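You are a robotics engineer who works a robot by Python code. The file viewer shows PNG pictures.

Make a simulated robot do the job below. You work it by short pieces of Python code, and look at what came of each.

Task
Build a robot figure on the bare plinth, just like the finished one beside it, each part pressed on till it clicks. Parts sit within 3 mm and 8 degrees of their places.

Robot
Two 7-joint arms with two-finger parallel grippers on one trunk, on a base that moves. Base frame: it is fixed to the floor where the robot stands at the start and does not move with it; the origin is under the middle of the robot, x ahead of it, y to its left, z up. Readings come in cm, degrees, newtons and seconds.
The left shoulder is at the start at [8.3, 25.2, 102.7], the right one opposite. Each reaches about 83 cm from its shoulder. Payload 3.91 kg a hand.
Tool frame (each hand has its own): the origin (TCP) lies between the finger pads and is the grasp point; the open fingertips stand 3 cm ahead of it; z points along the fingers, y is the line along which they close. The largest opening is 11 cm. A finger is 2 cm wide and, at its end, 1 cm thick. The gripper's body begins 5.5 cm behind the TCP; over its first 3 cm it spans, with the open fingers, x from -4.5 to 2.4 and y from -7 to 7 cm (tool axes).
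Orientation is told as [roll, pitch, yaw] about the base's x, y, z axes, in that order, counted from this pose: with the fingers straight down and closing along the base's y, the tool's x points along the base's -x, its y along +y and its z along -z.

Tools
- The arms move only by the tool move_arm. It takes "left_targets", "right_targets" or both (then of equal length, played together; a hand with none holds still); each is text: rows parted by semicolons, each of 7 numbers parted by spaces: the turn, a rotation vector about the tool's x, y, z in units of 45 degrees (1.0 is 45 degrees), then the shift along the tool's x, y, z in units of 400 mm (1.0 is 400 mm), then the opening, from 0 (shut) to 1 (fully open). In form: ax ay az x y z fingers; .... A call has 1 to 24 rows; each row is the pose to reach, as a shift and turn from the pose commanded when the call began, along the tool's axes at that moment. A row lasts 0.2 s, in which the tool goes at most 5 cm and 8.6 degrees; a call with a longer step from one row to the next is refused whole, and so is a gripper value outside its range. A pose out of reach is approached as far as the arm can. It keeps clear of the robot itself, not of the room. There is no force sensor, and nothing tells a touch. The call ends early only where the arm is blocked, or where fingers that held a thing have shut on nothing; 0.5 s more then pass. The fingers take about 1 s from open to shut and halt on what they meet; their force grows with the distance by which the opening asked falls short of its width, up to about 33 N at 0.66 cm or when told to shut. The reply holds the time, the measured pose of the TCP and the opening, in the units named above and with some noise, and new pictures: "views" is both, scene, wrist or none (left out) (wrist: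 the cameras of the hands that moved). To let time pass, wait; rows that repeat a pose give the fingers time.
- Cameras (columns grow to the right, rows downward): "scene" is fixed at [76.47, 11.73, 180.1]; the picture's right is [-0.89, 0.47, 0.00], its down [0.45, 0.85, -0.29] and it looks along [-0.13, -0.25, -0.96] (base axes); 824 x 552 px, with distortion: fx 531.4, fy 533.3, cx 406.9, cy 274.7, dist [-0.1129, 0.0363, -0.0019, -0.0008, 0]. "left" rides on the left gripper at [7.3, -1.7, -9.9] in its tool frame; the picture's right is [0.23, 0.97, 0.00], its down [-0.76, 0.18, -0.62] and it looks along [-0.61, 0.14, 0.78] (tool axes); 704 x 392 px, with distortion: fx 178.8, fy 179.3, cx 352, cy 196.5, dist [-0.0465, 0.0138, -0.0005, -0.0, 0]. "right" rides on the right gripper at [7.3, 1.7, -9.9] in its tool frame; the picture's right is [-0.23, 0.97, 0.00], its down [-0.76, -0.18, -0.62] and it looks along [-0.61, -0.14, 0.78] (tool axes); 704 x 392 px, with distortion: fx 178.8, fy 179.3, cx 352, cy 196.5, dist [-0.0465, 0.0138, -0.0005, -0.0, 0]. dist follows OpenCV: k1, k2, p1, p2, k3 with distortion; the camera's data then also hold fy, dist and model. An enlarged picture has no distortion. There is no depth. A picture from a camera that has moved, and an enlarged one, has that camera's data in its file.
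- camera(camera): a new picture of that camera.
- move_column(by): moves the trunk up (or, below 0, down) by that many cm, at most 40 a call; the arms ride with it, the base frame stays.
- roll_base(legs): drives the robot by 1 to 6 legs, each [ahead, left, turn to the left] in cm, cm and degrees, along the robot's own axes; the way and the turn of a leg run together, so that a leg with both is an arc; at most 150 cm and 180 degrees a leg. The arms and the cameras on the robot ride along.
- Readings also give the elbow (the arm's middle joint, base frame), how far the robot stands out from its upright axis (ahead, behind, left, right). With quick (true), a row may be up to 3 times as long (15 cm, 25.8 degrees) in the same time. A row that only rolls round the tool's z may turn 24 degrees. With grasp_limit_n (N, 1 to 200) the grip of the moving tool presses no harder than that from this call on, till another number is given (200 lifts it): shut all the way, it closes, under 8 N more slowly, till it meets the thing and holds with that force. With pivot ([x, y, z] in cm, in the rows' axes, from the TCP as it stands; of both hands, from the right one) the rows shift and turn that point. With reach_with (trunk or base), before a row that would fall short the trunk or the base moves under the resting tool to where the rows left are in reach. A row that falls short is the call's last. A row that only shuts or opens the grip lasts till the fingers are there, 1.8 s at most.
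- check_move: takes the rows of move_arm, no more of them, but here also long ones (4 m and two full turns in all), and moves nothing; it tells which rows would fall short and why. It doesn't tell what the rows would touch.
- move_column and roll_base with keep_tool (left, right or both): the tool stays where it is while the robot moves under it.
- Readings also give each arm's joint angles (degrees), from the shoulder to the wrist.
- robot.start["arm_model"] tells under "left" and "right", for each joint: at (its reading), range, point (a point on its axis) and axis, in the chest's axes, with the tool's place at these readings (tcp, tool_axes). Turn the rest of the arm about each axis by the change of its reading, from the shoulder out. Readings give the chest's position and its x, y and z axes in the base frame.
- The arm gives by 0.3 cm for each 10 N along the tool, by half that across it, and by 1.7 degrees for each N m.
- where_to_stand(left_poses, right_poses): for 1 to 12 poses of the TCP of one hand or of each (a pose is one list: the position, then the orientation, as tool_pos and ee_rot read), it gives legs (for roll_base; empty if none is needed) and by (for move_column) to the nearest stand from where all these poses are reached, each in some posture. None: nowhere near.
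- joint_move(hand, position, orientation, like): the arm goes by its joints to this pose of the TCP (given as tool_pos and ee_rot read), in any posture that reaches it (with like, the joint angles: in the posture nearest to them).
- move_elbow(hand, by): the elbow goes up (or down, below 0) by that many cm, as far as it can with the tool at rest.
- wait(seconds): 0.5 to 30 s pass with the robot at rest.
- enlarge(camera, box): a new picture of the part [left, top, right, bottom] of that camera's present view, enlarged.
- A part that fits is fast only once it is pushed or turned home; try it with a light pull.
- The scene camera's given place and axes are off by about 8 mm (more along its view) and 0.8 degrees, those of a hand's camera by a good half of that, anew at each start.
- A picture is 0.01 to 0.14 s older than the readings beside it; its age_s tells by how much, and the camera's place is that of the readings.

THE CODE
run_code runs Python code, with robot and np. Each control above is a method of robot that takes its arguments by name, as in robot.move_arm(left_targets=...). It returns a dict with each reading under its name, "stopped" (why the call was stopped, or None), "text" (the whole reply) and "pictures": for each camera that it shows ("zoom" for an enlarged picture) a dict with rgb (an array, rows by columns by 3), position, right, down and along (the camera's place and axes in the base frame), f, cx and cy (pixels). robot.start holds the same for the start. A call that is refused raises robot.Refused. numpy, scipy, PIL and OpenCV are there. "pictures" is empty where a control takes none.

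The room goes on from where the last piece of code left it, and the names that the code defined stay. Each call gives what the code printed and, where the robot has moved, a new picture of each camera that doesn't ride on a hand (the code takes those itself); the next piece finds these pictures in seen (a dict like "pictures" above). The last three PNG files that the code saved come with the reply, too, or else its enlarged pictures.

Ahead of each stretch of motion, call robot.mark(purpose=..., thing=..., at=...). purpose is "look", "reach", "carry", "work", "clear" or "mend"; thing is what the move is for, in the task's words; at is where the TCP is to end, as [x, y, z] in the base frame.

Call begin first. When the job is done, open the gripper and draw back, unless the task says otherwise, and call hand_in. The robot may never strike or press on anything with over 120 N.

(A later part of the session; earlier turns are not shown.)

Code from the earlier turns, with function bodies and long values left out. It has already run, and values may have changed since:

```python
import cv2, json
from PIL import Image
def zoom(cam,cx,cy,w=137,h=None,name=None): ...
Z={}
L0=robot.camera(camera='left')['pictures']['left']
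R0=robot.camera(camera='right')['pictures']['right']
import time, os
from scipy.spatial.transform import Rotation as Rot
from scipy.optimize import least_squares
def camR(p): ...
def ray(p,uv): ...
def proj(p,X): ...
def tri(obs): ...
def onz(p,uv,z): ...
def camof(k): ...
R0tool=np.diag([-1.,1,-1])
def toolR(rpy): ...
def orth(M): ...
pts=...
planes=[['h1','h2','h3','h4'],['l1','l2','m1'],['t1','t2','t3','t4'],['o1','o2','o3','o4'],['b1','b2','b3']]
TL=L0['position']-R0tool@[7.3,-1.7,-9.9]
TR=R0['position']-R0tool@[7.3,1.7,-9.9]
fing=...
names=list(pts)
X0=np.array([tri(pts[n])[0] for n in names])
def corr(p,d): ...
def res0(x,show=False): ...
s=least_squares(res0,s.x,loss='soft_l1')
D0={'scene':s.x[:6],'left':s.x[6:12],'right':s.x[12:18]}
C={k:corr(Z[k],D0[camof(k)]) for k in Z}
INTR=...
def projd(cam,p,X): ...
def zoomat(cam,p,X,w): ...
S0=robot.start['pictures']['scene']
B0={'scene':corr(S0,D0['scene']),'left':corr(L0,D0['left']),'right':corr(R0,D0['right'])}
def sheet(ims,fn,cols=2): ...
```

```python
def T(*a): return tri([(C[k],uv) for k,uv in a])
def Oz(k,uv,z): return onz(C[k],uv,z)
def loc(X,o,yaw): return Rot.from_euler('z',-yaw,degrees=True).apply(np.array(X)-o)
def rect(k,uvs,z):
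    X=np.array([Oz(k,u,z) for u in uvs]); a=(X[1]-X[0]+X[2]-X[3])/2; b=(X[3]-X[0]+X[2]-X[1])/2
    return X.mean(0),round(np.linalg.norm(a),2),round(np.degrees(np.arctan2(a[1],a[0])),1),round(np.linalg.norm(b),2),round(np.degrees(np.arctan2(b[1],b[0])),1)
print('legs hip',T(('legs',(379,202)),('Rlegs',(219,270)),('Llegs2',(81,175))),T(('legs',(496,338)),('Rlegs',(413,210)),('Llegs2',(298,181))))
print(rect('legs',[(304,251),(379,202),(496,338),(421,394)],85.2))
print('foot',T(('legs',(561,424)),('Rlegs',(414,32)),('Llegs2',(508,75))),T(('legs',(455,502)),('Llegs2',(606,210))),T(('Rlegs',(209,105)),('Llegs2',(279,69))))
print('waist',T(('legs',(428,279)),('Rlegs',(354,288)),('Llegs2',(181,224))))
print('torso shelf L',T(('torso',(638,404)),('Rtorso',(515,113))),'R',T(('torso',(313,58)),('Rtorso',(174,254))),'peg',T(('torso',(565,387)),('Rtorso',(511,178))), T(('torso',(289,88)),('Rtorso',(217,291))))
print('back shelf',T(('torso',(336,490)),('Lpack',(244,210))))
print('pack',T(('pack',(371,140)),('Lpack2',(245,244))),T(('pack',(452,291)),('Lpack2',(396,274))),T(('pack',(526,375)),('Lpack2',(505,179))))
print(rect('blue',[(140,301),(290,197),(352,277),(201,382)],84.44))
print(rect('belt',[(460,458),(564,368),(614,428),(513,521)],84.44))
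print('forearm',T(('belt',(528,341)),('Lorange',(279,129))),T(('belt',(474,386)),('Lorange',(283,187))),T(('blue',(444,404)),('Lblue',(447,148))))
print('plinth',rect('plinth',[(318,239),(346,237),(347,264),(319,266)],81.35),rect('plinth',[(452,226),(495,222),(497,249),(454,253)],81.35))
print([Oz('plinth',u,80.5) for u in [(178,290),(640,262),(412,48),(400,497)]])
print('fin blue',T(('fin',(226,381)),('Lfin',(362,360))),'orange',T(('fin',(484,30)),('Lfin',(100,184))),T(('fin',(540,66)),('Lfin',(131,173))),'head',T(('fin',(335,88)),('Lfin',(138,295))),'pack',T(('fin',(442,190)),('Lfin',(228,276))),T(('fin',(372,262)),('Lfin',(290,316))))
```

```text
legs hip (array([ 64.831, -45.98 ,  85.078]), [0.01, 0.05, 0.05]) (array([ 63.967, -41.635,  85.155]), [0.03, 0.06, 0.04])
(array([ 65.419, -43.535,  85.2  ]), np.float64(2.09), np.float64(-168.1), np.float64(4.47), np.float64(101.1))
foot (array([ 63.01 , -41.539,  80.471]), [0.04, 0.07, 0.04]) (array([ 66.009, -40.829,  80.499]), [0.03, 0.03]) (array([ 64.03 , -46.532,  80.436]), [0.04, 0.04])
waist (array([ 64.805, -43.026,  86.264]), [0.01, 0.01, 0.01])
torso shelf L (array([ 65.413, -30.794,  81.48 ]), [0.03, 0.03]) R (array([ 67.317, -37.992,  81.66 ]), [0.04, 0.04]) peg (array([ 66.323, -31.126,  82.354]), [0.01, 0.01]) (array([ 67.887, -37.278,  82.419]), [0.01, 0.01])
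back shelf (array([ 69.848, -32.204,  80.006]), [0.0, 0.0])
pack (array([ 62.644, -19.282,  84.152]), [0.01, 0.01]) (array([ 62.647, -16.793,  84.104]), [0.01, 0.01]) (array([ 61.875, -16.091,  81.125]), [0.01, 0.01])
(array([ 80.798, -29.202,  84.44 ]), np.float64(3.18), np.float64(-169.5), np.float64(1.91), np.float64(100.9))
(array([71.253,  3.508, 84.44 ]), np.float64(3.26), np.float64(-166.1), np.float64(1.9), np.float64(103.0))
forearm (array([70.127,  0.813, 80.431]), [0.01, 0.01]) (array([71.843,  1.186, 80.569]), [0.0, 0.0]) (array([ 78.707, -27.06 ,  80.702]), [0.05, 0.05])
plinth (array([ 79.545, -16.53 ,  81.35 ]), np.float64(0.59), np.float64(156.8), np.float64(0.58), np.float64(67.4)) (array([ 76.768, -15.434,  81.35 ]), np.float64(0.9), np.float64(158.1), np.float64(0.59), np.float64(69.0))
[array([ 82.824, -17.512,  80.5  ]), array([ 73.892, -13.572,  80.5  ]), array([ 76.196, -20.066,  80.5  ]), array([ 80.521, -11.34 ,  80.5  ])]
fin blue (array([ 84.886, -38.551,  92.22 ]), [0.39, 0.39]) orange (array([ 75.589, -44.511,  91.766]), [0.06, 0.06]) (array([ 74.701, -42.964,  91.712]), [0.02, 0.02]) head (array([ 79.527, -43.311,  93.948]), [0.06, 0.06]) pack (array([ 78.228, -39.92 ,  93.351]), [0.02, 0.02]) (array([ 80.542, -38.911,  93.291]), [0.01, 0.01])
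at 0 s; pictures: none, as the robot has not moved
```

```python
src=r'''
import numpy as np, cv2
from scipy.spatial.transform import Rotation as Rot
from scipy.ndimage import map_coordinates, gaussian_filter1d
from PIL import Image
def rv(d): return cv2.Rodrigues(np.radians(np.array(d,float)))[0]
def Rz(a):
    c,s=np.cos(np.radians(a)),np.sin(np.radians(a)); return np.array([[c,-s,0],[s,c,0],[0,0,1.]])
def H(R=None,t=None):
    M=np.eye(4)
    if R is not None: M[:3,:3]=R
    if t is not None: M[:3,3]=t
    return M
def Hi(M): return H(M[:3,:3].T,-M[:3,:3].T@M[:3,3])
def ap(M,X): return np.asarray(X,float)@M[:3,:3].T+M[:3,3]
def H6(d): return H(rv(d[3:]),d[:3])
def Hp(d): return H(rv([d[3],d[4],0])@Rz(d[5]),d[:3])   # x y z tiltx tilty yaw
def toHp(M):
    z=M[:3,2]; ax=np.cross([0,0,1],z); n=np.linalg.norm(ax); t=np.zeros(3) if n<1e-9 else ax/n*np.degrees(np.arctan2(n,z[2]))
    R=rv(t).T@M[:3,:3]; return np.r_[M[:3,3],t[:2],np.degrees(np.arctan2(R[1,0],R[0,0]))]
def addp(n,v,sig,mu=None):
    P[n]=np.array(v,float); SIG[n]=np.ones(len(P[n]))*np.array(sig,float); MU[n]=P[n].copy() if mu is None else np.array(mu,float)
class Model:
    def __init__(s,name,dims,prims,dn=None):
        s.name=name; s.dn=dn or 'd_'+name; s.keys=list(dims); s.pn=[p[0] for p in prims]; s.kind=[p[1] for p in prims]
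        if s.dn not in P or len(P[s.dn])!=len(dims): addp(s.dn,[v[0] if isinstance(v,tuple) else v for v in dims.values()],[v[1] if isinstance(v,tuple) else .15 for v in dims.values()])
        ev=lambda x:np.array([eval(p[2],{},dict(zip(s.keys,x))) for p in prims],float)
        n=len(dims); s.b=ev(np.zeros(n)); s.A=np.stack([ev(e)-s.b for e in np.eye(n)],-1); MOD[name]=s
    def pr(s): return s.b+s.A@P[s.dn]
    def d(s): return dict(zip(s.keys,np.round(P[s.dn],3).tolist()))
# pose spec: ('w',param) world ; ('h',hand,param) in hand ; ('c',parent_obj,param) on parent
FL=H(np.diag([-1.,1,-1]))
def toolT(sh,h): return sh['T'][h]@H6(P['n_%s_%s'%(sh['id'],h)])
def camT(sh,c):
    if c=='scene': return SCENE@H6(P['m_scene']),['m_scene']
    return toolT(sh,c)@MOUNT[c]@H6(P['m_'+c]),['m_'+c,'n_%s_%s'%(sh['id'],c)]
def objT(sh,o):
    sp=sh['st'][o][1]
    if sp[0]=='w': return H(t=[0,0,P['z0'][0]])@Hp(P[sp[1]]),['z0',sp[1]]
    if sp[0]=='h': return toolT(sh,sp[1])@FL@Hp(P[sp[2]]),['n_%s_%s'%(sh['id'],sp[1]),sp[2]]
    if sp[0]=='f': return toolT(sh,sp[1])@FL@H(Rz(0 if sp[2]>0 else 180))@H(t=[0,(sh['gap'][sp[1]]+P['g_%s_%s'%(sh['id'],sp[1])][0])/2,0]),['n_%s_%s'%(sh['id'],sp[1]),'g_%s_%s'%(sh['id'],sp[1])]
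    M,n=objT(sh,sp[1]); return M@Hp(P[sp[2]]),n+[sp[2]]
def hit(kind,pr,o,X,sh=0.02):
    d=o-X; d=np.where(np.abs(d)<1e-9,1e-9,d); lo=pr[[0,2,4]]+sh; hi=pr[[1,3,5]]-sh
    t1=(lo-X)/d;t2=(hi-X)/d; a=np.minimum(t1,t2).max(1); b=np.maximum(t1,t2).min(1)
    if kind=='c':
        c=(lo+hi)[:2]/2; r=(hi-lo)[0]/2; q=X[:,:2]-c; A=(d[:,:2]**2).sum(1);B=(q*d[:,:2]).sum(1);Cc=(q*q).sum(1)-r*r; D=B*B-A*Cc
        sq=np.sqrt(np.maximum(D,0)); a=np.maximum(a,(-B-sq)/A); b=np.where(D>0,np.minimum(b,(-B+sq)/A),-1)
    return (b>np.maximum(a,0))&(a<1)
def samples(m,o,step):
    out=[]  # prim,s(3),off(3),tan(3),type
    for i,(k,p) in enumerate(zip(m.kind,m.pr())):
        lo=p[[0,2,4]];hi=p[[1,3,5]];r=p[6]
        if k=='o': continue
        if k in 'bh':
            for ax in range(3):
                a,b=[j for j in range(3) if j!=ax]; L=hi[ax]-lo[ax]; mg=min(abs(r)+.05,L*.35)
                if L<.15: continue
                ts=np.linspace(mg/L,1-mg/L,int(np.clip((L-2*mg)/step,3,14)))
                for sa in(-1,1):
                    for sb in(-1,1):
                        for t in ts:
                            s=np.zeros(3);s[ax]=t;s[a]=(sa+1)/2;s[b]=(sb+1)/2; g=np.zeros(3);g[a]=sa;g[b]=sb
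                            v=o-(lo+s*(hi-lo)); va=v[a]*sa;vb=v[b]*sb; tn=np.eye(3)[ax]
                            if k=='h':
                                if ax!=2 and vb>0: out.append(np.r_[i,s,0,0,0,tn,1])
                                continue
                            if va<=0 and vb<=0: continue
                            if va>0 and vb>0:
                                if min(va*(hi-lo)[b],vb*(hi-lo)[a])/np.hypot(va,vb)<.12: continue
                                n=g/2**.5;ty=1
                            else:
                                n=np.cross(tn,v);n/=np.linalg.norm(n);n*=np.sign(n@g);ty=0
                                if g[2]<0: ty=2
                            out.append(np.r_[i,s,n-g,tn,ty])
        else:
            c=(lo+hi)/2;R=(hi-lo)[0]/2;v=o-c;D=np.hypot(*v[:2]);a0=np.arctan2(v[1],v[0]);Hh=hi[2]-lo[2]
            if D>R*1.05 and Hh>r+.3:
                for sg in(-1,1):
                    th=a0+sg*np.arccos(R/D)
                    for t in np.linspace(.1/Hh,1-(r+.05)/Hh,int(np.clip(Hh/step,3,12))): out.append(np.r_[i,.5+.5*np.cos(th),.5+.5*np.sin(th),t,0,0,0,0,0,1,0])
            for th in np.linspace(0,2*np.pi,int(np.clip(6.28*R/step,16,60)),endpoint=False):
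                e=np.array([np.cos(th),np.sin(th),0]);tn=np.array([-e[1],e[0],0])
                for sz in(-1,1):
                    s=.5+.5*e;s[2]=(sz+1)/2;g=e+[0,0,sz];v=o-(lo+s*(hi-lo));va=v@e;vb=v[2]*sz
                    if va<=0 and vb<=0: continue
                    if va>0 and vb>0:
                        if r>.2 and sz>0: continue
                        n=g/2**.5;ty=1
                    else:
                        n=np.cross(tn,v);n/=np.linalg.norm(n);n*=np.sign(n@g);ty=0 if sz>0 else 2
                    out.append(np.r_[i,s,(n-g)*(1 if sz>0 else min(1,.04/max(r,.01))),tn,ty])
    return np.array(out).reshape(-1,11)
def locpts(m,S):
    p=m.pr()[S[:,0].astype(int)];lo=p[:,[0,2,4]];hi=p[:,[1,3,5]]; return lo+S[:,1:4]*(hi-lo)+S[:,4:7]*p[:,6:7]
def pix(im,Xc): return im['f']*Xc[:,:2]/Xc[:,2:3]+[im['cx'],im['cy']]
def vis_samples(sh,im,o):
    Tc=camT(sh,im['cam'])[0]; To=objT(sh,o)[0]; m=MOD[sh['st'][o][0]]; M=Hi(Tc)@To
    dist=np.linalg.norm(M[:3,3]); S=samples(m,Hi(M)[:3,3],max(.12,5*dist/im['f']))
    if not len(S): return S,None,None
    X=locpts(m,S);Xc=ap(M,X);uv=pix(im,Xc);h,w=im['rgb'].shape[:2]
    ok=(Xc[:,2]>1)&(uv[:,0]>8)&(uv[:,1]>8)&(uv[:,0]<w-8)&(uv[:,1]<h-8)
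    if not ok.any(): return S[:0],None,None
    Xw=ap(To,X)
    for o2 in sh['st']:
        m2=MOD[sh['st'][o2][0]];Ti=Hi(objT(sh,o2)[0]);X2=ap(Ti,Xw);c2=ap(Ti,Tc[:3,3])
        for j,(k,p) in enumerate(zip(m2.kind,m2.pr())):
            if k=='h': continue
            hh=hit(k,p,c2,X2,0.025)
            if o2==o: hh&=(S[:,0]!=j)&~np.array([m.kind[int(q)]=='h' and j==0 for q in S[:,0]])
            elif 'h' in m2.kind and j==0 and m2.name=='belt':
                q=m2.pr()[m2.kind.index('h')];d=c2-X2;t=np.maximum((q[5]-X2[:,2])/d[:,2],0);Y=X2+d*t[:,None]; t0=np.maximum((q[4]-X2[:,2])/d[:,2],0);Y0=X2+d*t0[:,None]
                hh&=~((np.abs(Y[:,0])<q[1])&(np.abs(Y[:,1])<q[3])&(np.abs(Y0[:,0])<q[1])&(np.abs(Y0[:,1])<q[3]))
            ok&=~hh
    t=pix(im,ap(M,X+S[:,7:10]*.01))-uv; tl=np.linalg.norm(t,axis=1); ok&=tl>.0015*im['f']/dist; t/=tl[:,None]+1e-12
    return S[ok],uv[ok],np.stack([-t[:,1],t[:,0]],1)[ok]
def search(im,uv,n,rng):
    if 'g' not in im: im['g']=(cv2.GaussianBlur(np.log(im['rgb'].astype(np.float32)+25),(0,0),.6)).astype(np.float16)
    g=im['g'].astype(np.float32);sc=max(1,im['f']/(6*(531 if im['cam']=='scene' else 179)))
    ds=np.arange(-rng-3,rng+3.01,.5)*sc;t=np.stack([n[:,1],-n[:,0]],1);pr=0
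    for a in(-2,-1,0,1,2):
        q=(uv[:,None]+n[:,None]*ds[None,:,None]+t[:,None]*a*sc+PXO).astype(np.float32); pr=pr+cv2.remap(g,q[...,0],q[...,1],cv2.INTER_LINEAR,borderMode=cv2.BORDER_REPLICATE)/5
    G=np.linalg.norm(gaussian_filter1d(pr,1.3,axis=1,order=1),axis=2)*2
    pk=np.zeros(G.shape,bool);pk[:,1:-1]=(G[:,1:-1]>=G[:,2:])&(G[:,1:-1]>=G[:,:-2]);pk&=np.abs(ds)[None]<=rng*sc
    W=G*pk*np.exp(-.5*(ds/(rng*sc*.7))**2);j=W.argmax(1).clip(1,len(ds)-2);I=np.arange(len(uv));a,b,c=G[I,j-1],G[I,j],G[I,j+1]
    d=ds[j]+np.clip(.5*(a-c)/(a-2*b+c-1e-9),-1,1)*.5*sc
    return d,b*(W.max(1)>0),sc
PXO=np.array([0.,0.])
def edge_block(sh,im,o,rng):
    S,uv,n=vis_samples(sh,im,o)
    if len(S)<3: return None
    d,g,sc=search(im,uv,n,rng);ok=g>.025
    if ok.sum()<3: return None
    S=S[ok];n=n[ok];q=uv[ok]+n*d[ok,None];m=MOD[sh['st'][o][0]]
    sg=np.array([.7,1.5,1.3])[S[:,10].astype(int)]*sc*np.clip(.1/g[ok],1,3)*WT.get(m.name,1)
    def f(): return ((pix(im,ap(Hi(camT(sh,im['cam'])[0])@objT(sh,o)[0],locpts(m,S)))-q)*n).sum(1)/sg
    return dict(f=f,p=set(camT(sh,im['cam'])[1]+objT(sh,o)[1]+[m.dn]),tag=(sh['id'],im['name'],o),q=q,sg=sg,rob=True)
def solve(blocks,free=None,it=4):
    used=sorted({n for b in blocks for n in b['p'] if free is None or free(n)});ix={};N=0
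    for n in used:
        k=np.where(SIG[n]>0)[0];ix[n]=(k,np.arange(N,N+len(k)));N+=len(k)
    for _ in range(it):
        A=np.zeros((N,N));g=np.zeros(N)
        for n in used:
            k,j=ix[n];A[j,j]+=1/SIG[n][k]**2;g[j]+=(P[n]-MU[n])[k]/SIG[n][k]**2
        for b in blocks:
            r=b['f']();w=1/(1+(r/1.5)**2) if b['rob'] else np.ones(len(r))
            if _==0 or not b['rob']:
                J=[];I=[]
                for n in b['p']:
                    if n not in ix: continue
                    for k,j in zip(*ix[n]):
                        P[n][k]+=1e-4;J.append((b['f']()-r)/1e-4);P[n][k]-=1e-4;I.append(j)
                b['J']=np.array(J);b['I']=I
            J=b['J'];I=b['I']
            if not I: continue
            A[np.ix_(I,I)]+=(J*w)@J.T;g[I]+=J@(w*r)
        dx=-np.linalg.solve(A,g)
        for n in used: P[n][ix[n][0]]+=dx[ix[n][1]]
    sd=np.sqrt(np.diag(np.linalg.inv(A)))
    for n in used: SD[n]=np.zeros(len(P[n]));SD[n][ix[n][0]]=sd[ix[n][1]]
def fit(shots,rngs=(8,5,3),objs=None,free=None,extra=(),it=5,cams=None):
    for rng in rngs:
        bl=[edge_block(sh,im,o,rng) for sh in shots for im in sh['ims'] if cams is None or im['cam'] in cams for o in im['objs'] if o in sh['st'] and (objs is None or o in objs)]
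        bl=[b for b in bl if b]
        for b in bl: BL[b['tag']]=b
        solve(bl+list(extra),free,it)
    return bl
def report(bl):
    for b in bl:
        r=b['f']()*b['sg'];print(b['tag'],len(r),'med %.2f'%np.median(np.abs(r)),'in %.2f'%np.mean(np.abs(r/b['sg'])<2))
def overlay(sh,im,objs=None,k=1,crop=None):
    a=cv2.resize(im['rgb'],None,fx=k,fy=k,interpolation=cv2.INTER_CUBIC);a=(255*(a/255.)**.75).astype(np.uint8);U=[]
    for o in objs or im['objs']:
        if o not in sh['st']: continue
        S,uv,n=vis_samples(sh,im,o)
        if not len(S): continue
        U.append(uv)
        for s,u,nn in zip(S,uv,n):
            t=np.array([nn[1],-nn[0]])*2;u=(u+PXO+.5)*k-.5
            cv2.line(a,tuple(np.round((u-t)*16).astype(int).tolist()),tuple(np.round((u+t)*16).astype(int).tolist()),[(255,255,255),(0,255,255),(255,0,255)][int(s[10])],1,cv2.LINE_AA,4)
    if crop and U:
        U=np.vstack(U)*k;c=(U.min(0)+U.max(0))/2;x=int(np.clip(c[0]-crop[0]/2,0,max(0,a.shape[1]-crop[0])));y=int(np.clip(c[1]-crop[1]/2,0,max(0,a.shape[0]-crop[1])));a=a[y:y+crop[1],x:x+crop[0]]
    return a
'''
open('fw.py','w').write(src)
P={};SIG={};MU={};SD={};MOD={};BL={};WT={}
exec(src)
SCENE=H(orth(camR(S0)),S0['position'])
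def mount(sy):
    a=np.array([-.6061,.1421*sy,.7826]);r=np.array([.2283*sy,.9736,0]);return H(orth(np.stack([r,np.cross(a,r),a],1)),[7.3,-1.7*sy,-9.9])
MOUNT={'left':mount(1),'right':mount(-1)}
addp('m_scene',D0['scene'],[.6,.6,1,.6,.6,.6],np.zeros(6))
for c in('left','right'): addp('m_'+c,D0[c],.35,np.zeros(6))
addp('z0',[79.0],1)
Model('plinth',dict(R=5.2,cx=.35,h=1.5,ch=(.5,.2),py=1.5,a=.31,b=.46,ph=2.35,bx=3.1,by=-3.25,bw=.19,bh=2.05,r=(.05,.02)),[
('disk','c','cx-R,cx+R,-R,R,0,h,ch'),('pl','b','-a,a,py-b,py+b,h,ph,r'),('pr','b','-a,a,-py-a,-py+a,h,ph,r'),('pb','b','bx-bw,bx+bw,by-bw,by+bw,h,bh,r')])
Model('legs',dict(f0=-1.15,f1=2.0,fy0=.33,fy1=2.62,fh=1.5,lx=.9,ly0=.55,ly1=2.35,h0=5.1,h1=6.15,hx=1.07,hy=2.27,wx=.52,wy=.75,w1=7.3,px=.3,py=.45,p1=8.05,k1=1.15,ky0=.95,ky1=2.,kz0=2.9,kz1=3.9,r=(.12,.04),r2=(.05,.02),r3=(.2,.08)),[
('fl','b','f0,f1,fy0,fy1,0,fh,r'),('fr','b','f0,f1,-fy1,-fy0,0,fh,r'),('ll','b','-lx,lx,ly0,ly1,fh-.3,h0+.1,r3'),('lr','b','-lx,lx,-ly1,-ly0,fh-.3,h0+.1,r3'),
('hip','b','-hx,hx,-hy,hy,h0,h1,r'),('waist','b','-wx,wx,-wy,wy,h1,w1,r2'),('peg','b','-px,px,-py,py,w1,p1,r2'),('kl','b','lx,k1,ky0,ky1,kz0,kz1,r'),('kr','b','lx,k1,-ky1,-ky0,kz0,kz1,r')])
Model('belt',dict(x=1.58,y=2.7,h=.8,hx=.58,hy=.8,b1=1.8,by=.6,r=(.06,.03)),[('b','b','-x,x,-y,y,0,h,r'),('hole','h','-hx,hx,-hy,hy,0,h,0'),('buckle','b','x,b1,-by,by,.08,h-.08,.04')])
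Model('torso',dict(x=1.56,y=2.17,h=3.92,px=.3,py=.45,p1=4.65,sx=.82,sy=3.75,s0=1.9,s1=2.6,ax=.42,ay=3.17,aw=.25,a1=3.38,bx=-3.2,by=1.25,b0=.3,b1=1.0,kx=-2.5,kw=.25,ky=.55,k1=1.8,r=(.08,.03),r2=(.05,.02)),[
('b','b','-x,x,-y,y,0,h,r'),('neck','b','-px,px,-py,py,h,p1,r2'),('sl','b','-sx,sx,y,sy,s0,s1,r'),('sr','b','-sx,sx,-sy,-y,s0,s1,r'),
('al','b','-ax,ax,ay-aw,ay+aw,s1,a1,r2'),('ar','b','-ax,ax,-ay-aw,-ay+aw,s1,a1,r2'),('back','b','bx,-x,-by,by,b0,b1,r'),('kp','b','kx-kw,kx+kw,-ky,ky,b1,k1,r2')])
Model('head',dict(x=1.38,y=1.58,h=2.33,p=.2,p1=3.0,r=(.08,.03),r2=(.04,.02)),[('b','b','-x,x,-y,y,0,h,r'),('peg','b','-p,p,-p,p,h,p1,r2'),('visor','o','x,x+.2,-1.2,1.2,.9,1.7,0')])
Model('pack',dict(x=.78,y=1.98,h=2.1,ny=1.24,nx=0.,R=.75,n1=5.13,r=(.08,.03),r2=(.55,.15)),[('b','b','-x,x,-y,y,0,h,r'),('nl','c','nx-R,nx+R,ny-R,ny+R,h,n1,r2'),('nr','c','nx-R,nx+R,-ny-R,-ny+R,h,n1,r2')])
Model('lamp',dict(R=.7,h=2.0,r=(.45,.15)),[('c','c','-R,R,-R,R,0,h,r')])
Model('barrel',dict(R=.92,h=2.55,r=(.1,.04)),[('c','c','-R,R,-R,R,0,h,r')])
ad=dict(x=.98,y=1.63,s0=3.9,s1=5.46,ux=.62,u0=.25,u1=1.45,f0=-1.05,f1=2.35,fy0=-.05,fy1=1.75,fh=1.55,r=(.1,.03),r2=(.15,.06))
Model('blue',ad,[('s','b','-x,x,-y,y,s0,s1,r'),('u','b','-ux,ux,u0,u1,fh-.2,s0+.2,r2'),('f','b','f0,f1,fy0,fy1,0,fh,r2'),('hand','o','f1,f1+1.3,fy0+.15,fy1-.15,0,fh,0')])
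Model('orange',ad,[('s','b','-x,x,-y,y,s0,s1,r'),('u','b','-ux,ux,-u1,-u0,fh-.2,s0+.2,r2'),('f','b','f0,f1,-fy1,-fy0,0,fh,r2'),('hand','o','f1,f1+1.4,-fy1+.05,-fy0-.05,0.2,fh-.2,0')])
Model('finger',dict(w=(1.,.05),tip=(3.,.02),r=(.08,.04),t=(.4,.1)),[('pad','b','-w,w,0,t,-tip,5.5,r'),('back','o','-1.1,1.1,.15,1.15,-3.1,-1,0'),('back2','o','-1.25,1.25,.15,1.9,-1.1,5.5,0')])
Model('body',dict(q=(0,.01)),[('b','o','-2.4,2.5,-7,7,5.3,8,0')])
ST={}
W6=[1,1,0,0,0,5]
for o,p in dict(plinth=(78.16,-15.98,68.4),legs=(65.42,-43.6,191.3),belt=(76.34,-4.72,178),torso=(67.11,-34.14,194.3),head=(64.62,-3.73,242.2),pack=(62.65,-18.04,180),lamp=(73.4,-30.9,0),barrel=(63.63,-52.34,0),blue=(80.8,-29.2,100.7),orange=(71.25,3.51,283.4)).items():
    addp('w_'+o,[p[0],p[1],0,0,0,p[2]],W6); ST[o]=(o,('w','w_'+o))
P['w_lamp'][:2]=T(('blue',(611,102)),('Rtorso',(528,374)))[0][:2]; print(T(('blue',(611,102)),('Rtorso',(528,374))))
addp('zero',np.zeros(6),0)
for h in('left','right'):
    ST['f+'+h]=('finger',('f',h,1));ST['f-'+h]=('finger',('f',h,-1));ST['body'+h]=('body',('h',h,'zero'))
SH=[]
def newshot(pl,pr,gl,gr):
    sh=dict(id=len(SH),T={h:H(orth(camR(p)),p['position'])@Hi(MOUNT[h]) for h,p in(('left',pl),('right',pr))},gap=dict(left=gl,right=gr),st=dict(ST),ims=[])
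    for h in('left','right'):
        addp('n_%s_%s'%(sh['id'],h),np.zeros(6),[.06,.06,.06,.06,.06,.06]); addp('g_%s_%s'%(sh['id'],h),[0],.03)
    SH.append(sh);return sh
sh=newshot(L0,R0,10.99,10.99)
print(sh['T'])
PARTS=['plinth','legs','belt','torso','head','pack','lamp','barrel','blue','orange']
for k,objs in dict(plinth=['plinth'],belt=['belt','head','orange'],blue=['blue','lamp'],legs=['legs','barrel'],torso=['torso'],pack=['pack'],Rlegs=['legs'],Llegs2=['legs'],Rtorso=['torso','lamp'],Lpack2=['pack'],Lblue=['blue'],Lorange=['orange'],Lhead=['head','belt','plinth'],Rhead=['head','orange','belt'],Lpack=['torso','lamp'],Llegs=['barrel'],Rfin=['barrel','blue'],Rf1=['f-right'],Rf2=['f+right','plinth'],Lf1=['f-left'],Lf2=['f+left']).items():
    sh['ims'].append(dict(Z[k],name=k,cam=camof(k),objs=objs))
IM=lambda sh,k:[i for i in sh['ims'] if i['name']==k][0]
t=time.time();bl=fit([sh],(7,5,4,3),free=lambda n:n[0] in 'wd');print(time.time()-t)
sheet([overlay(sh,IM(sh,k)) for k in['plinth','belt','blue','legs']],'a.png')
sheet([overlay(sh,IM(sh,k)) for k in['torso','pack','Rlegs','Llegs2']],'b.png')
sheet([overlay(sh,IM(sh,k)) for k in['Rtorso','Lpack','Rhead','Lhead','Rf2','Lblue']],'c.png')
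```

```text
(array([ 73.539, -31.102,  80.606]), [0.02, 0.02])
{'left': array([[ -1.   ,  -0.   ,  -0.   ,  50.507],
       [ -0.   ,   1.   ,  -0.001,   3.224],
       [  0.   ,  -0.001,  -1.   , 107.867],
       [  0.   ,   0.   ,   0.   ,   1.   ]]), 'right': array([[ -1.   ,   0.   ,  -0.   ,  47.789],
       [  0.   ,   1.   ,   0.001, -35.767],
       [  0.   ,   0.001,  -1.   , 103.839],
       [  0.   ,   0.   ,   0.   ,   1.   ]])}
1.762418270111084
at 0 s; pictures: a.png, b.png, c.png
```

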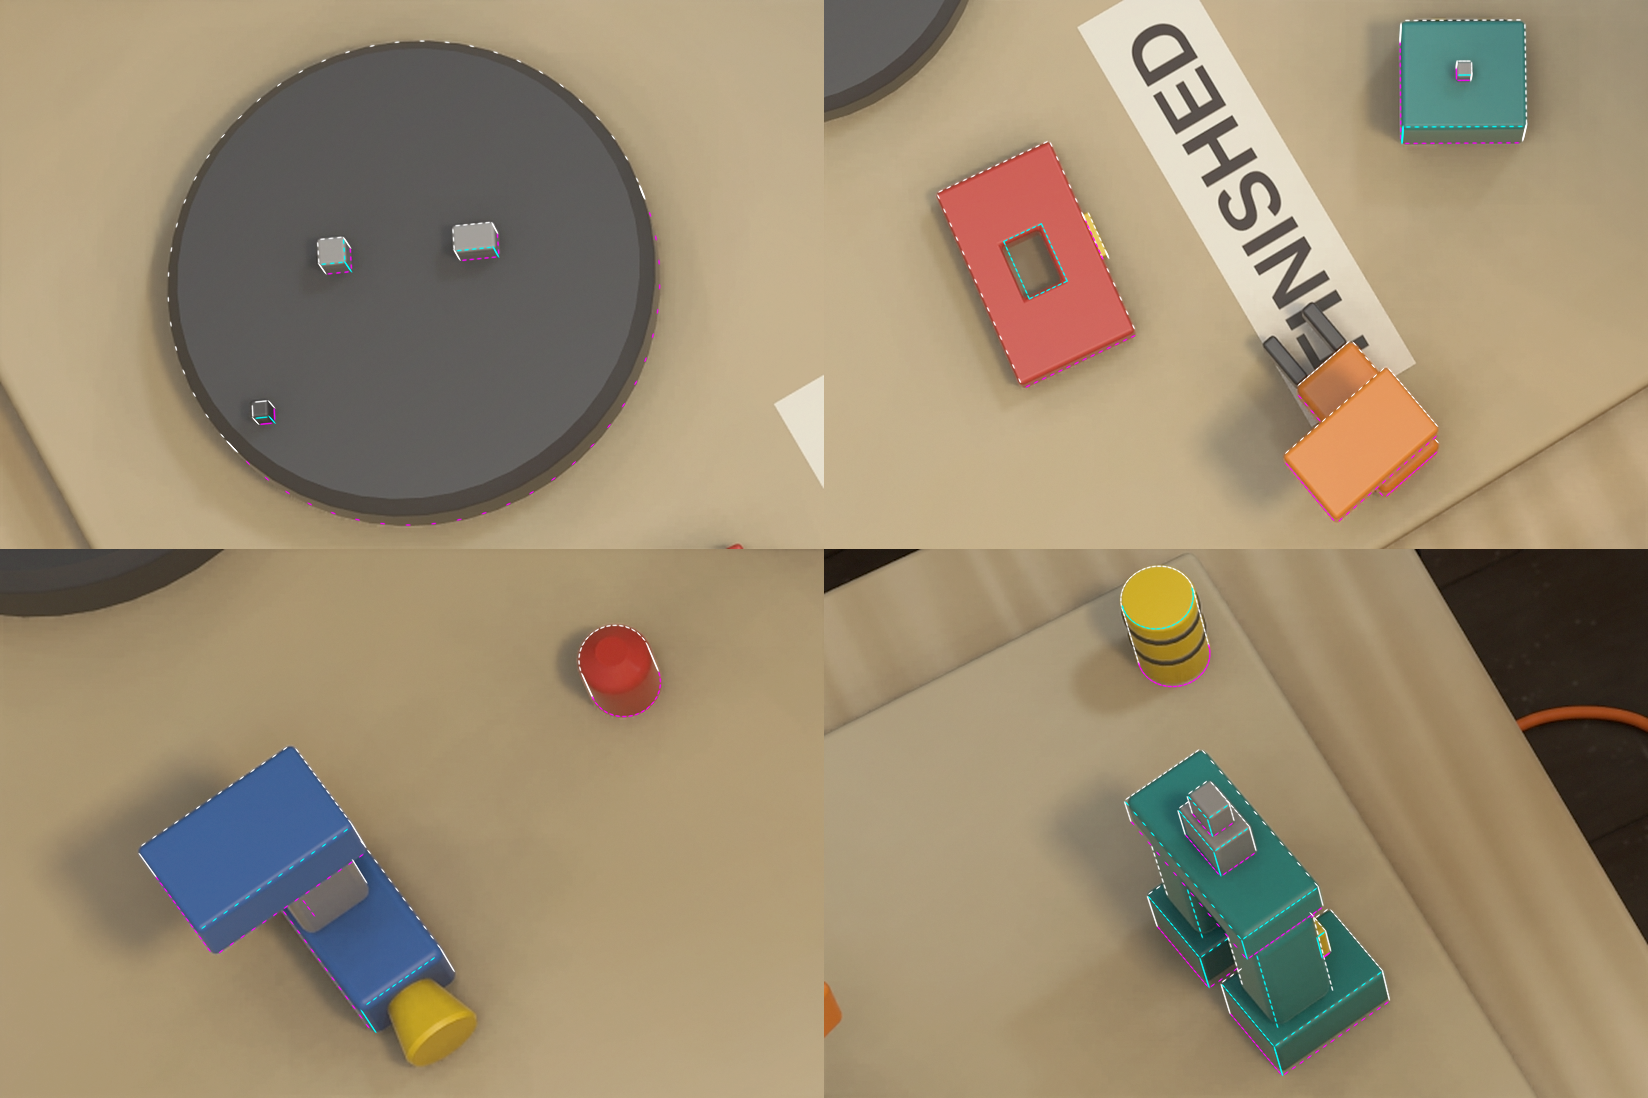

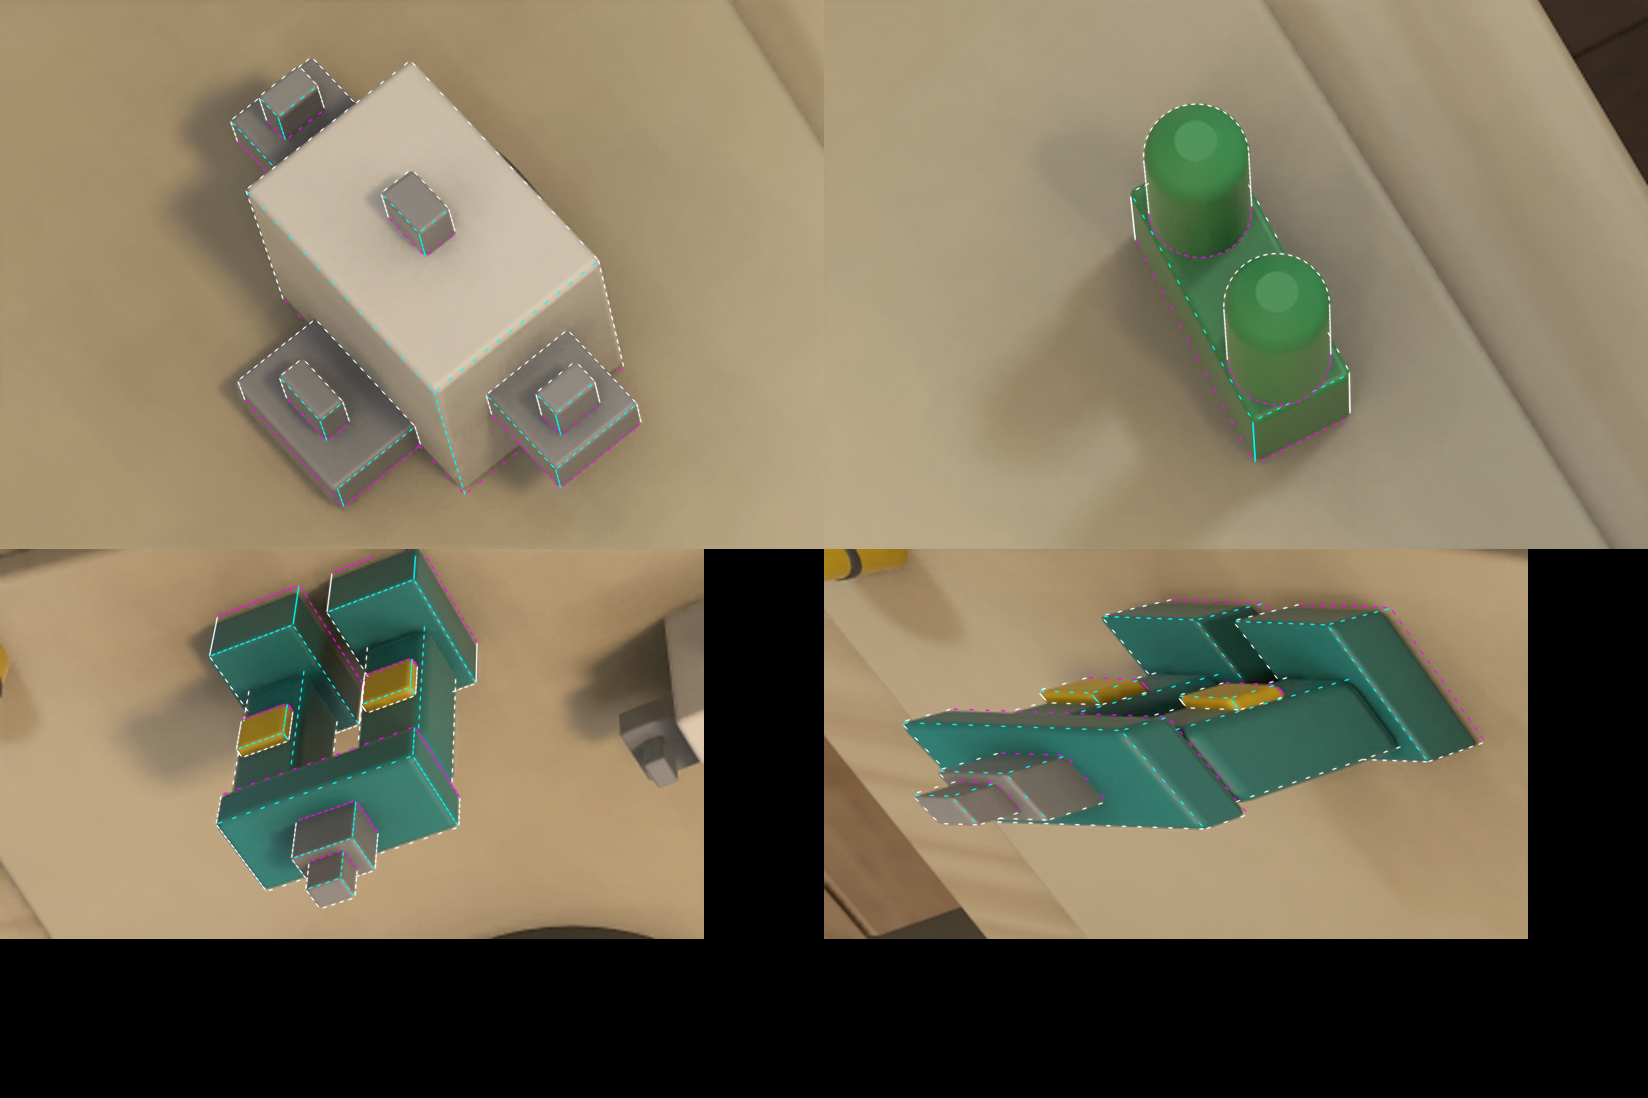

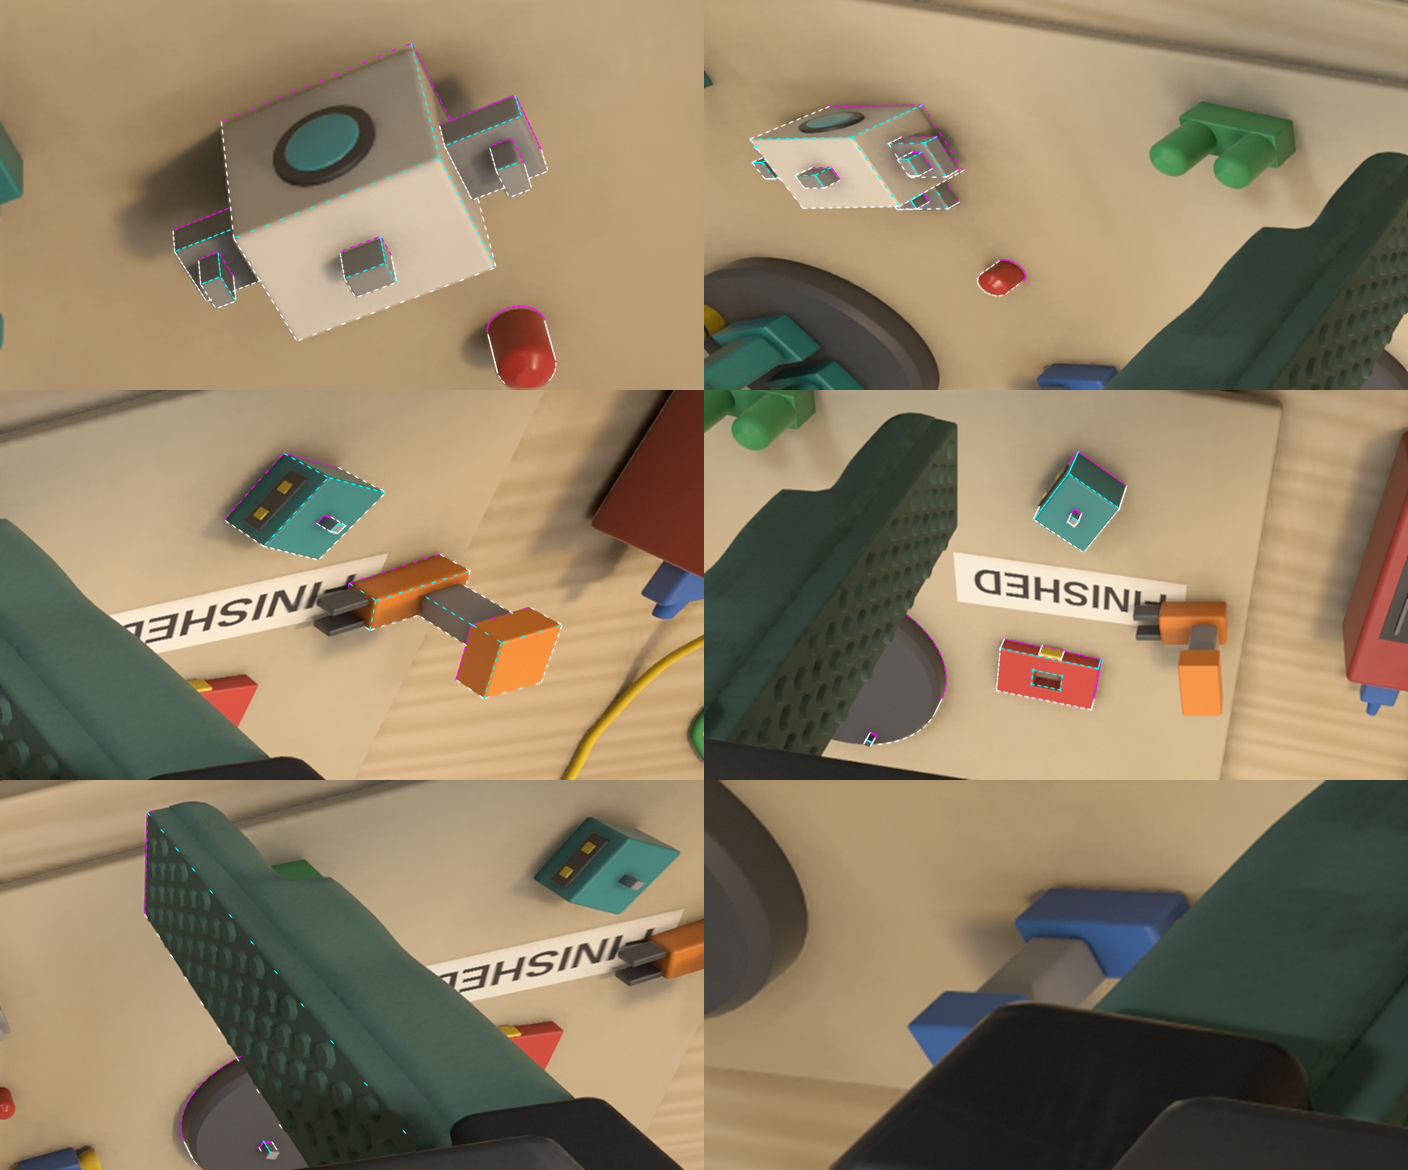

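```python
MOD['blue'].dn='d_orange'
WT['finger']=2
def lab_block(sh):
    # label corners lie on the mat
    obs=[(n,IM(sh,k),np.array(uv,float)) for n in('l1','l2') for k,uv in pts[n]]
    def f(): return np.concatenate([(pix(im,ap(Hi(camT(sh,im['cam'])[0]),[np.r_[P['p_'+n],P['z0'][0]+.02]]))[0]-uv)/.7 for n,im,uv in obs])
    return dict(f=f,p={'z0','p_l1','p_l2','m_scene','m_left','m_right','n_0_left','n_0_right'},rob=False)
addp('p_l1',[72.685,-9.833],5);addp('p_l2',[68.874,1.868],5)
EX=[lab_block(sh)]
bl=fit([sh],(6,4,3,3),extra=EX)
for n in ['z0','m_scene','m_left','m_right']+['w_'+o for o in PARTS]: print(n,P[n],SD[n])
for m in MOD.values(): print(m.name,m.d())
addp('w_Fplinth',[80.3,-41.8,0,0,0,-67],W6); ST['Fplinth']=('plinth',('w','w_Fplinth'))
for o,par,p,sg in [('legs','plinth',(0,0,1.5),(0,0,.3)),('belt','legs',(0,0,6.15),(0,0,.3)),('torso','legs',(0,0,7.2),(0,0,.3)),('head','torso',(0,0,3.92),(.1,0,.1)),('lamp','head',(0,0,2.33),(.1,.1,.1)),
  ('blue','torso',(0,4.0,-1.3),(.1,.3,.3)),('orange','torso',(0,-4.0,-1.3),(.1,.3,.3)),('pack','torso',(-2.5,0,.8),(.3,.1,.3)),('barrel','plinth',(3.1,-3.25,1.5),(.3,.3,.3))]:
    addp('r_F'+o,list(p)+[0,0,0],list(sg)+[0,0,0]); ST['F'+o]=(o,('c','F'+par,'r_F'+o))
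FIN=[k for k in ST if k[0]=='F']
sh['st']=dict(ST)
for k in('fin','Lfin'): sh['ims'].append(dict(Z[k],name=k,cam=camof(k),objs=FIN))
IM(sh,'Rfin')['objs']=['barrel','blue','Fplinth','Flegs','Fbarrel']
bl=fit([sh],(9,7,5,4,3),objs=FIN,free=lambda n:n[:3] in('w_F','r_F'))
for n in P:
    if n[:3] in('w_F','r_F'): print(n,P[n])
sheet([overlay(sh,IM(sh,'fin'),k=2)],'a.png');sheet([overlay(sh,IM(sh,k),k=2) for k in['Lfin','Rfin']],'b.png',1)
```

```text
z0 [79.04] [0.103]
m_scene [ 0.028 -0.444 -0.525  0.209  0.876 -0.578] [0.106 0.104 0.169 0.047 0.048 0.079]
m_left [ 0.131  0.01  -0.579  0.02   0.251  0.002] [0.024 0.027 0.054 0.072 0.081 0.07 ]
m_right [-0.198 -0.242  0.484 -0.013 -0.435  0.052] [0.022 0.025 0.052 0.075 0.079 0.066]
w_plinth [ 78.341 -15.887   0.      0.      0.     68.704] [0.093 0.058 0.    0.    0.    0.273]
w_legs [ 65.591 -43.737   0.      0.      0.    191.182] [0.082 0.076 0.    0.    0.    0.096]
w_belt [ 76.435  -4.614   0.      0.      0.    177.958] [0.092 0.061 0.    0.    0.    0.15 ]
w_torso [ 67.259 -34.178   0.      0.      0.    194.571] [0.079 0.061 0.    0.    0.    0.092]
w_head [ 64.673  -3.645   0.      0.      0.    242.962] [0.073 0.054 0.    0.    0.    0.166]
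w_pack [ 62.735 -17.996   0.      0.      0.    180.06 ] [0.068 0.046 0.    0.    0.    0.116]
w_lamp [ 73.704 -31.052   0.      0.      0.     -0.   ] [0.088 0.062 0.    0.    0.    5.   ]
w_barrel [ 63.803 -52.464   0.      0.      0.      0.   ] [0.086 0.092 0.    0.    0.    5.   ]
w_blue [ 81.011 -29.107   0.      0.      0.    100.376] [0.1   0.066 0.    0.    0.    0.191]
w_orange [ 71.384   3.628   0.      0.      0.    283.241] [0.086 0.066 0.    0.    0.    0.153]
plinth {'R': 5.191, 'cx': 0.37, 'h': 1.443, 'ch': 0.498, 'py': 1.495, 'a': 0.281, 'b': 0.421, 'ph': 2.382, 'bx': 3.17, 'by': -3.2, 'bw': 0.192, 'bh': 1.959, 'r': 0.058}
legs {'f0': -1.157, 'f1': 2.02, 'fy0': 0.42, 'fy1': 2.563, 'fh': 1.304, 'lx': 0.786, 'ly0': 0.88, 'ly1': 2.129, 'h0': 5.014, 'h1': 5.947, 'hx': 1.07, 'hy': 2.265, 'wx': 0.505, 'wy': 0.696, 'w1': 7.082, 'px': 0.304, 'py': 0.401, 'p1': 7.891, 'k1': 1.067, 'ky0': 0.909, 'ky1': 2.085, 'kz0': 2.661, 'kz1': 3.67, 'r': 0.061, 'r2': 0.054, 'r3': -0.15}
belt {'x': 1.575, 'y': 2.658, 'h': 0.852, 'hx': 0.489, 'hy': 0.765, 'b1': 1.573, 'by': 0.613, 'r': 0.045}
torso {'x': 1.577, 'y': 2.177, 'h': 3.753, 'px': 0.293, 'py': 0.443, 'p1': 4.598, 'sx': 0.791, 'sy': 3.787, 's0': 1.769, 's1': 2.478, 'ax': 0.389, 'ay': 3.197, 'aw': 0.235, 'a1': 3.288, 'bx': -3.074, 'by': 1.185, 'b0': 0.058, 'b1': 0.751, 'kx': -2.499, 'kw': 0.233, 'ky': 0.485, 'k1': 1.545, 'r': 0.025, 'r2': 0.043}
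head {'x': 1.392, 'y': 1.581, 'h': 2.378, 'p': 0.183, 'p1': 3.096, 'r': 0.102, 'r2': 0.03}
pack {'x': 0.797, 'y': 1.972, 'h': 1.995, 'ny': 1.25, 'nx': -0.007, 'R': 0.74, 'n1': 4.905, 'r': 0.092, 'r2': 0.536}
lamp {'R': 0.668, 'h': 1.444, 'r': 0.292}
barrel {'R': 0.883, 'h': 2.341, 'r': 0.031}
blue {'x': 0.987, 'y': 1.635, 's0': 4.181, 's1': 5.529, 'ux': 0.689, 'u0': 0.018, 'u1': 1.35, 'f0': -1.06, 'f1': 2.383, 'fy0': -0.101, 'fy1': 1.743, 'fh': 1.527, 'r': 0.081, 'r2': 0.12}
orange {'x': 0.987, 'y': 1.635, 's0': 4.181, 's1': 5.529, 'ux': 0.689, 'u0': 0.018, 'u1': 1.35, 'f0': -1.06, 'f1': 2.383, 'fy0': -0.101, 'fy1': 1.743, 'fh': 1.527, 'r': 0.081, 'r2': 0.12}
finger {'w': 0.975, 'tip': 3.0, 'r': 0.073, 't': 0.4}
body {'q': 0.0}
w_Fplinth [ 80.595 -41.6     0.      0.      0.    -66.238]
r_Flegs [0.    0.    1.567 0.    0.    0.   ]
r_Fbelt [0.    0.    6.122 0.    0.    0.   ]
r_Ftorso [0.    0.    7.063 0.    0.    0.   ]
r_Fhead [0.04  0.    3.821 0.    0.    0.   ]
r_Flamp [-0.173 -0.514  2.62   0.     0.     0.   ]
r_Fblue [-0.18   3.742 -1.259  0.     0.     0.   ]
r_Forange [-0.318 -4.178 -1.028  0.     0.     0.   ]
r_Fpack [-2.506  0.042  0.886  0.     0.     0.   ]
r_Fbarrel [ 3.241 -3.204  1.532  0.     0.     0.   ]
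at 0 s; pictures: a.png, b.png
```

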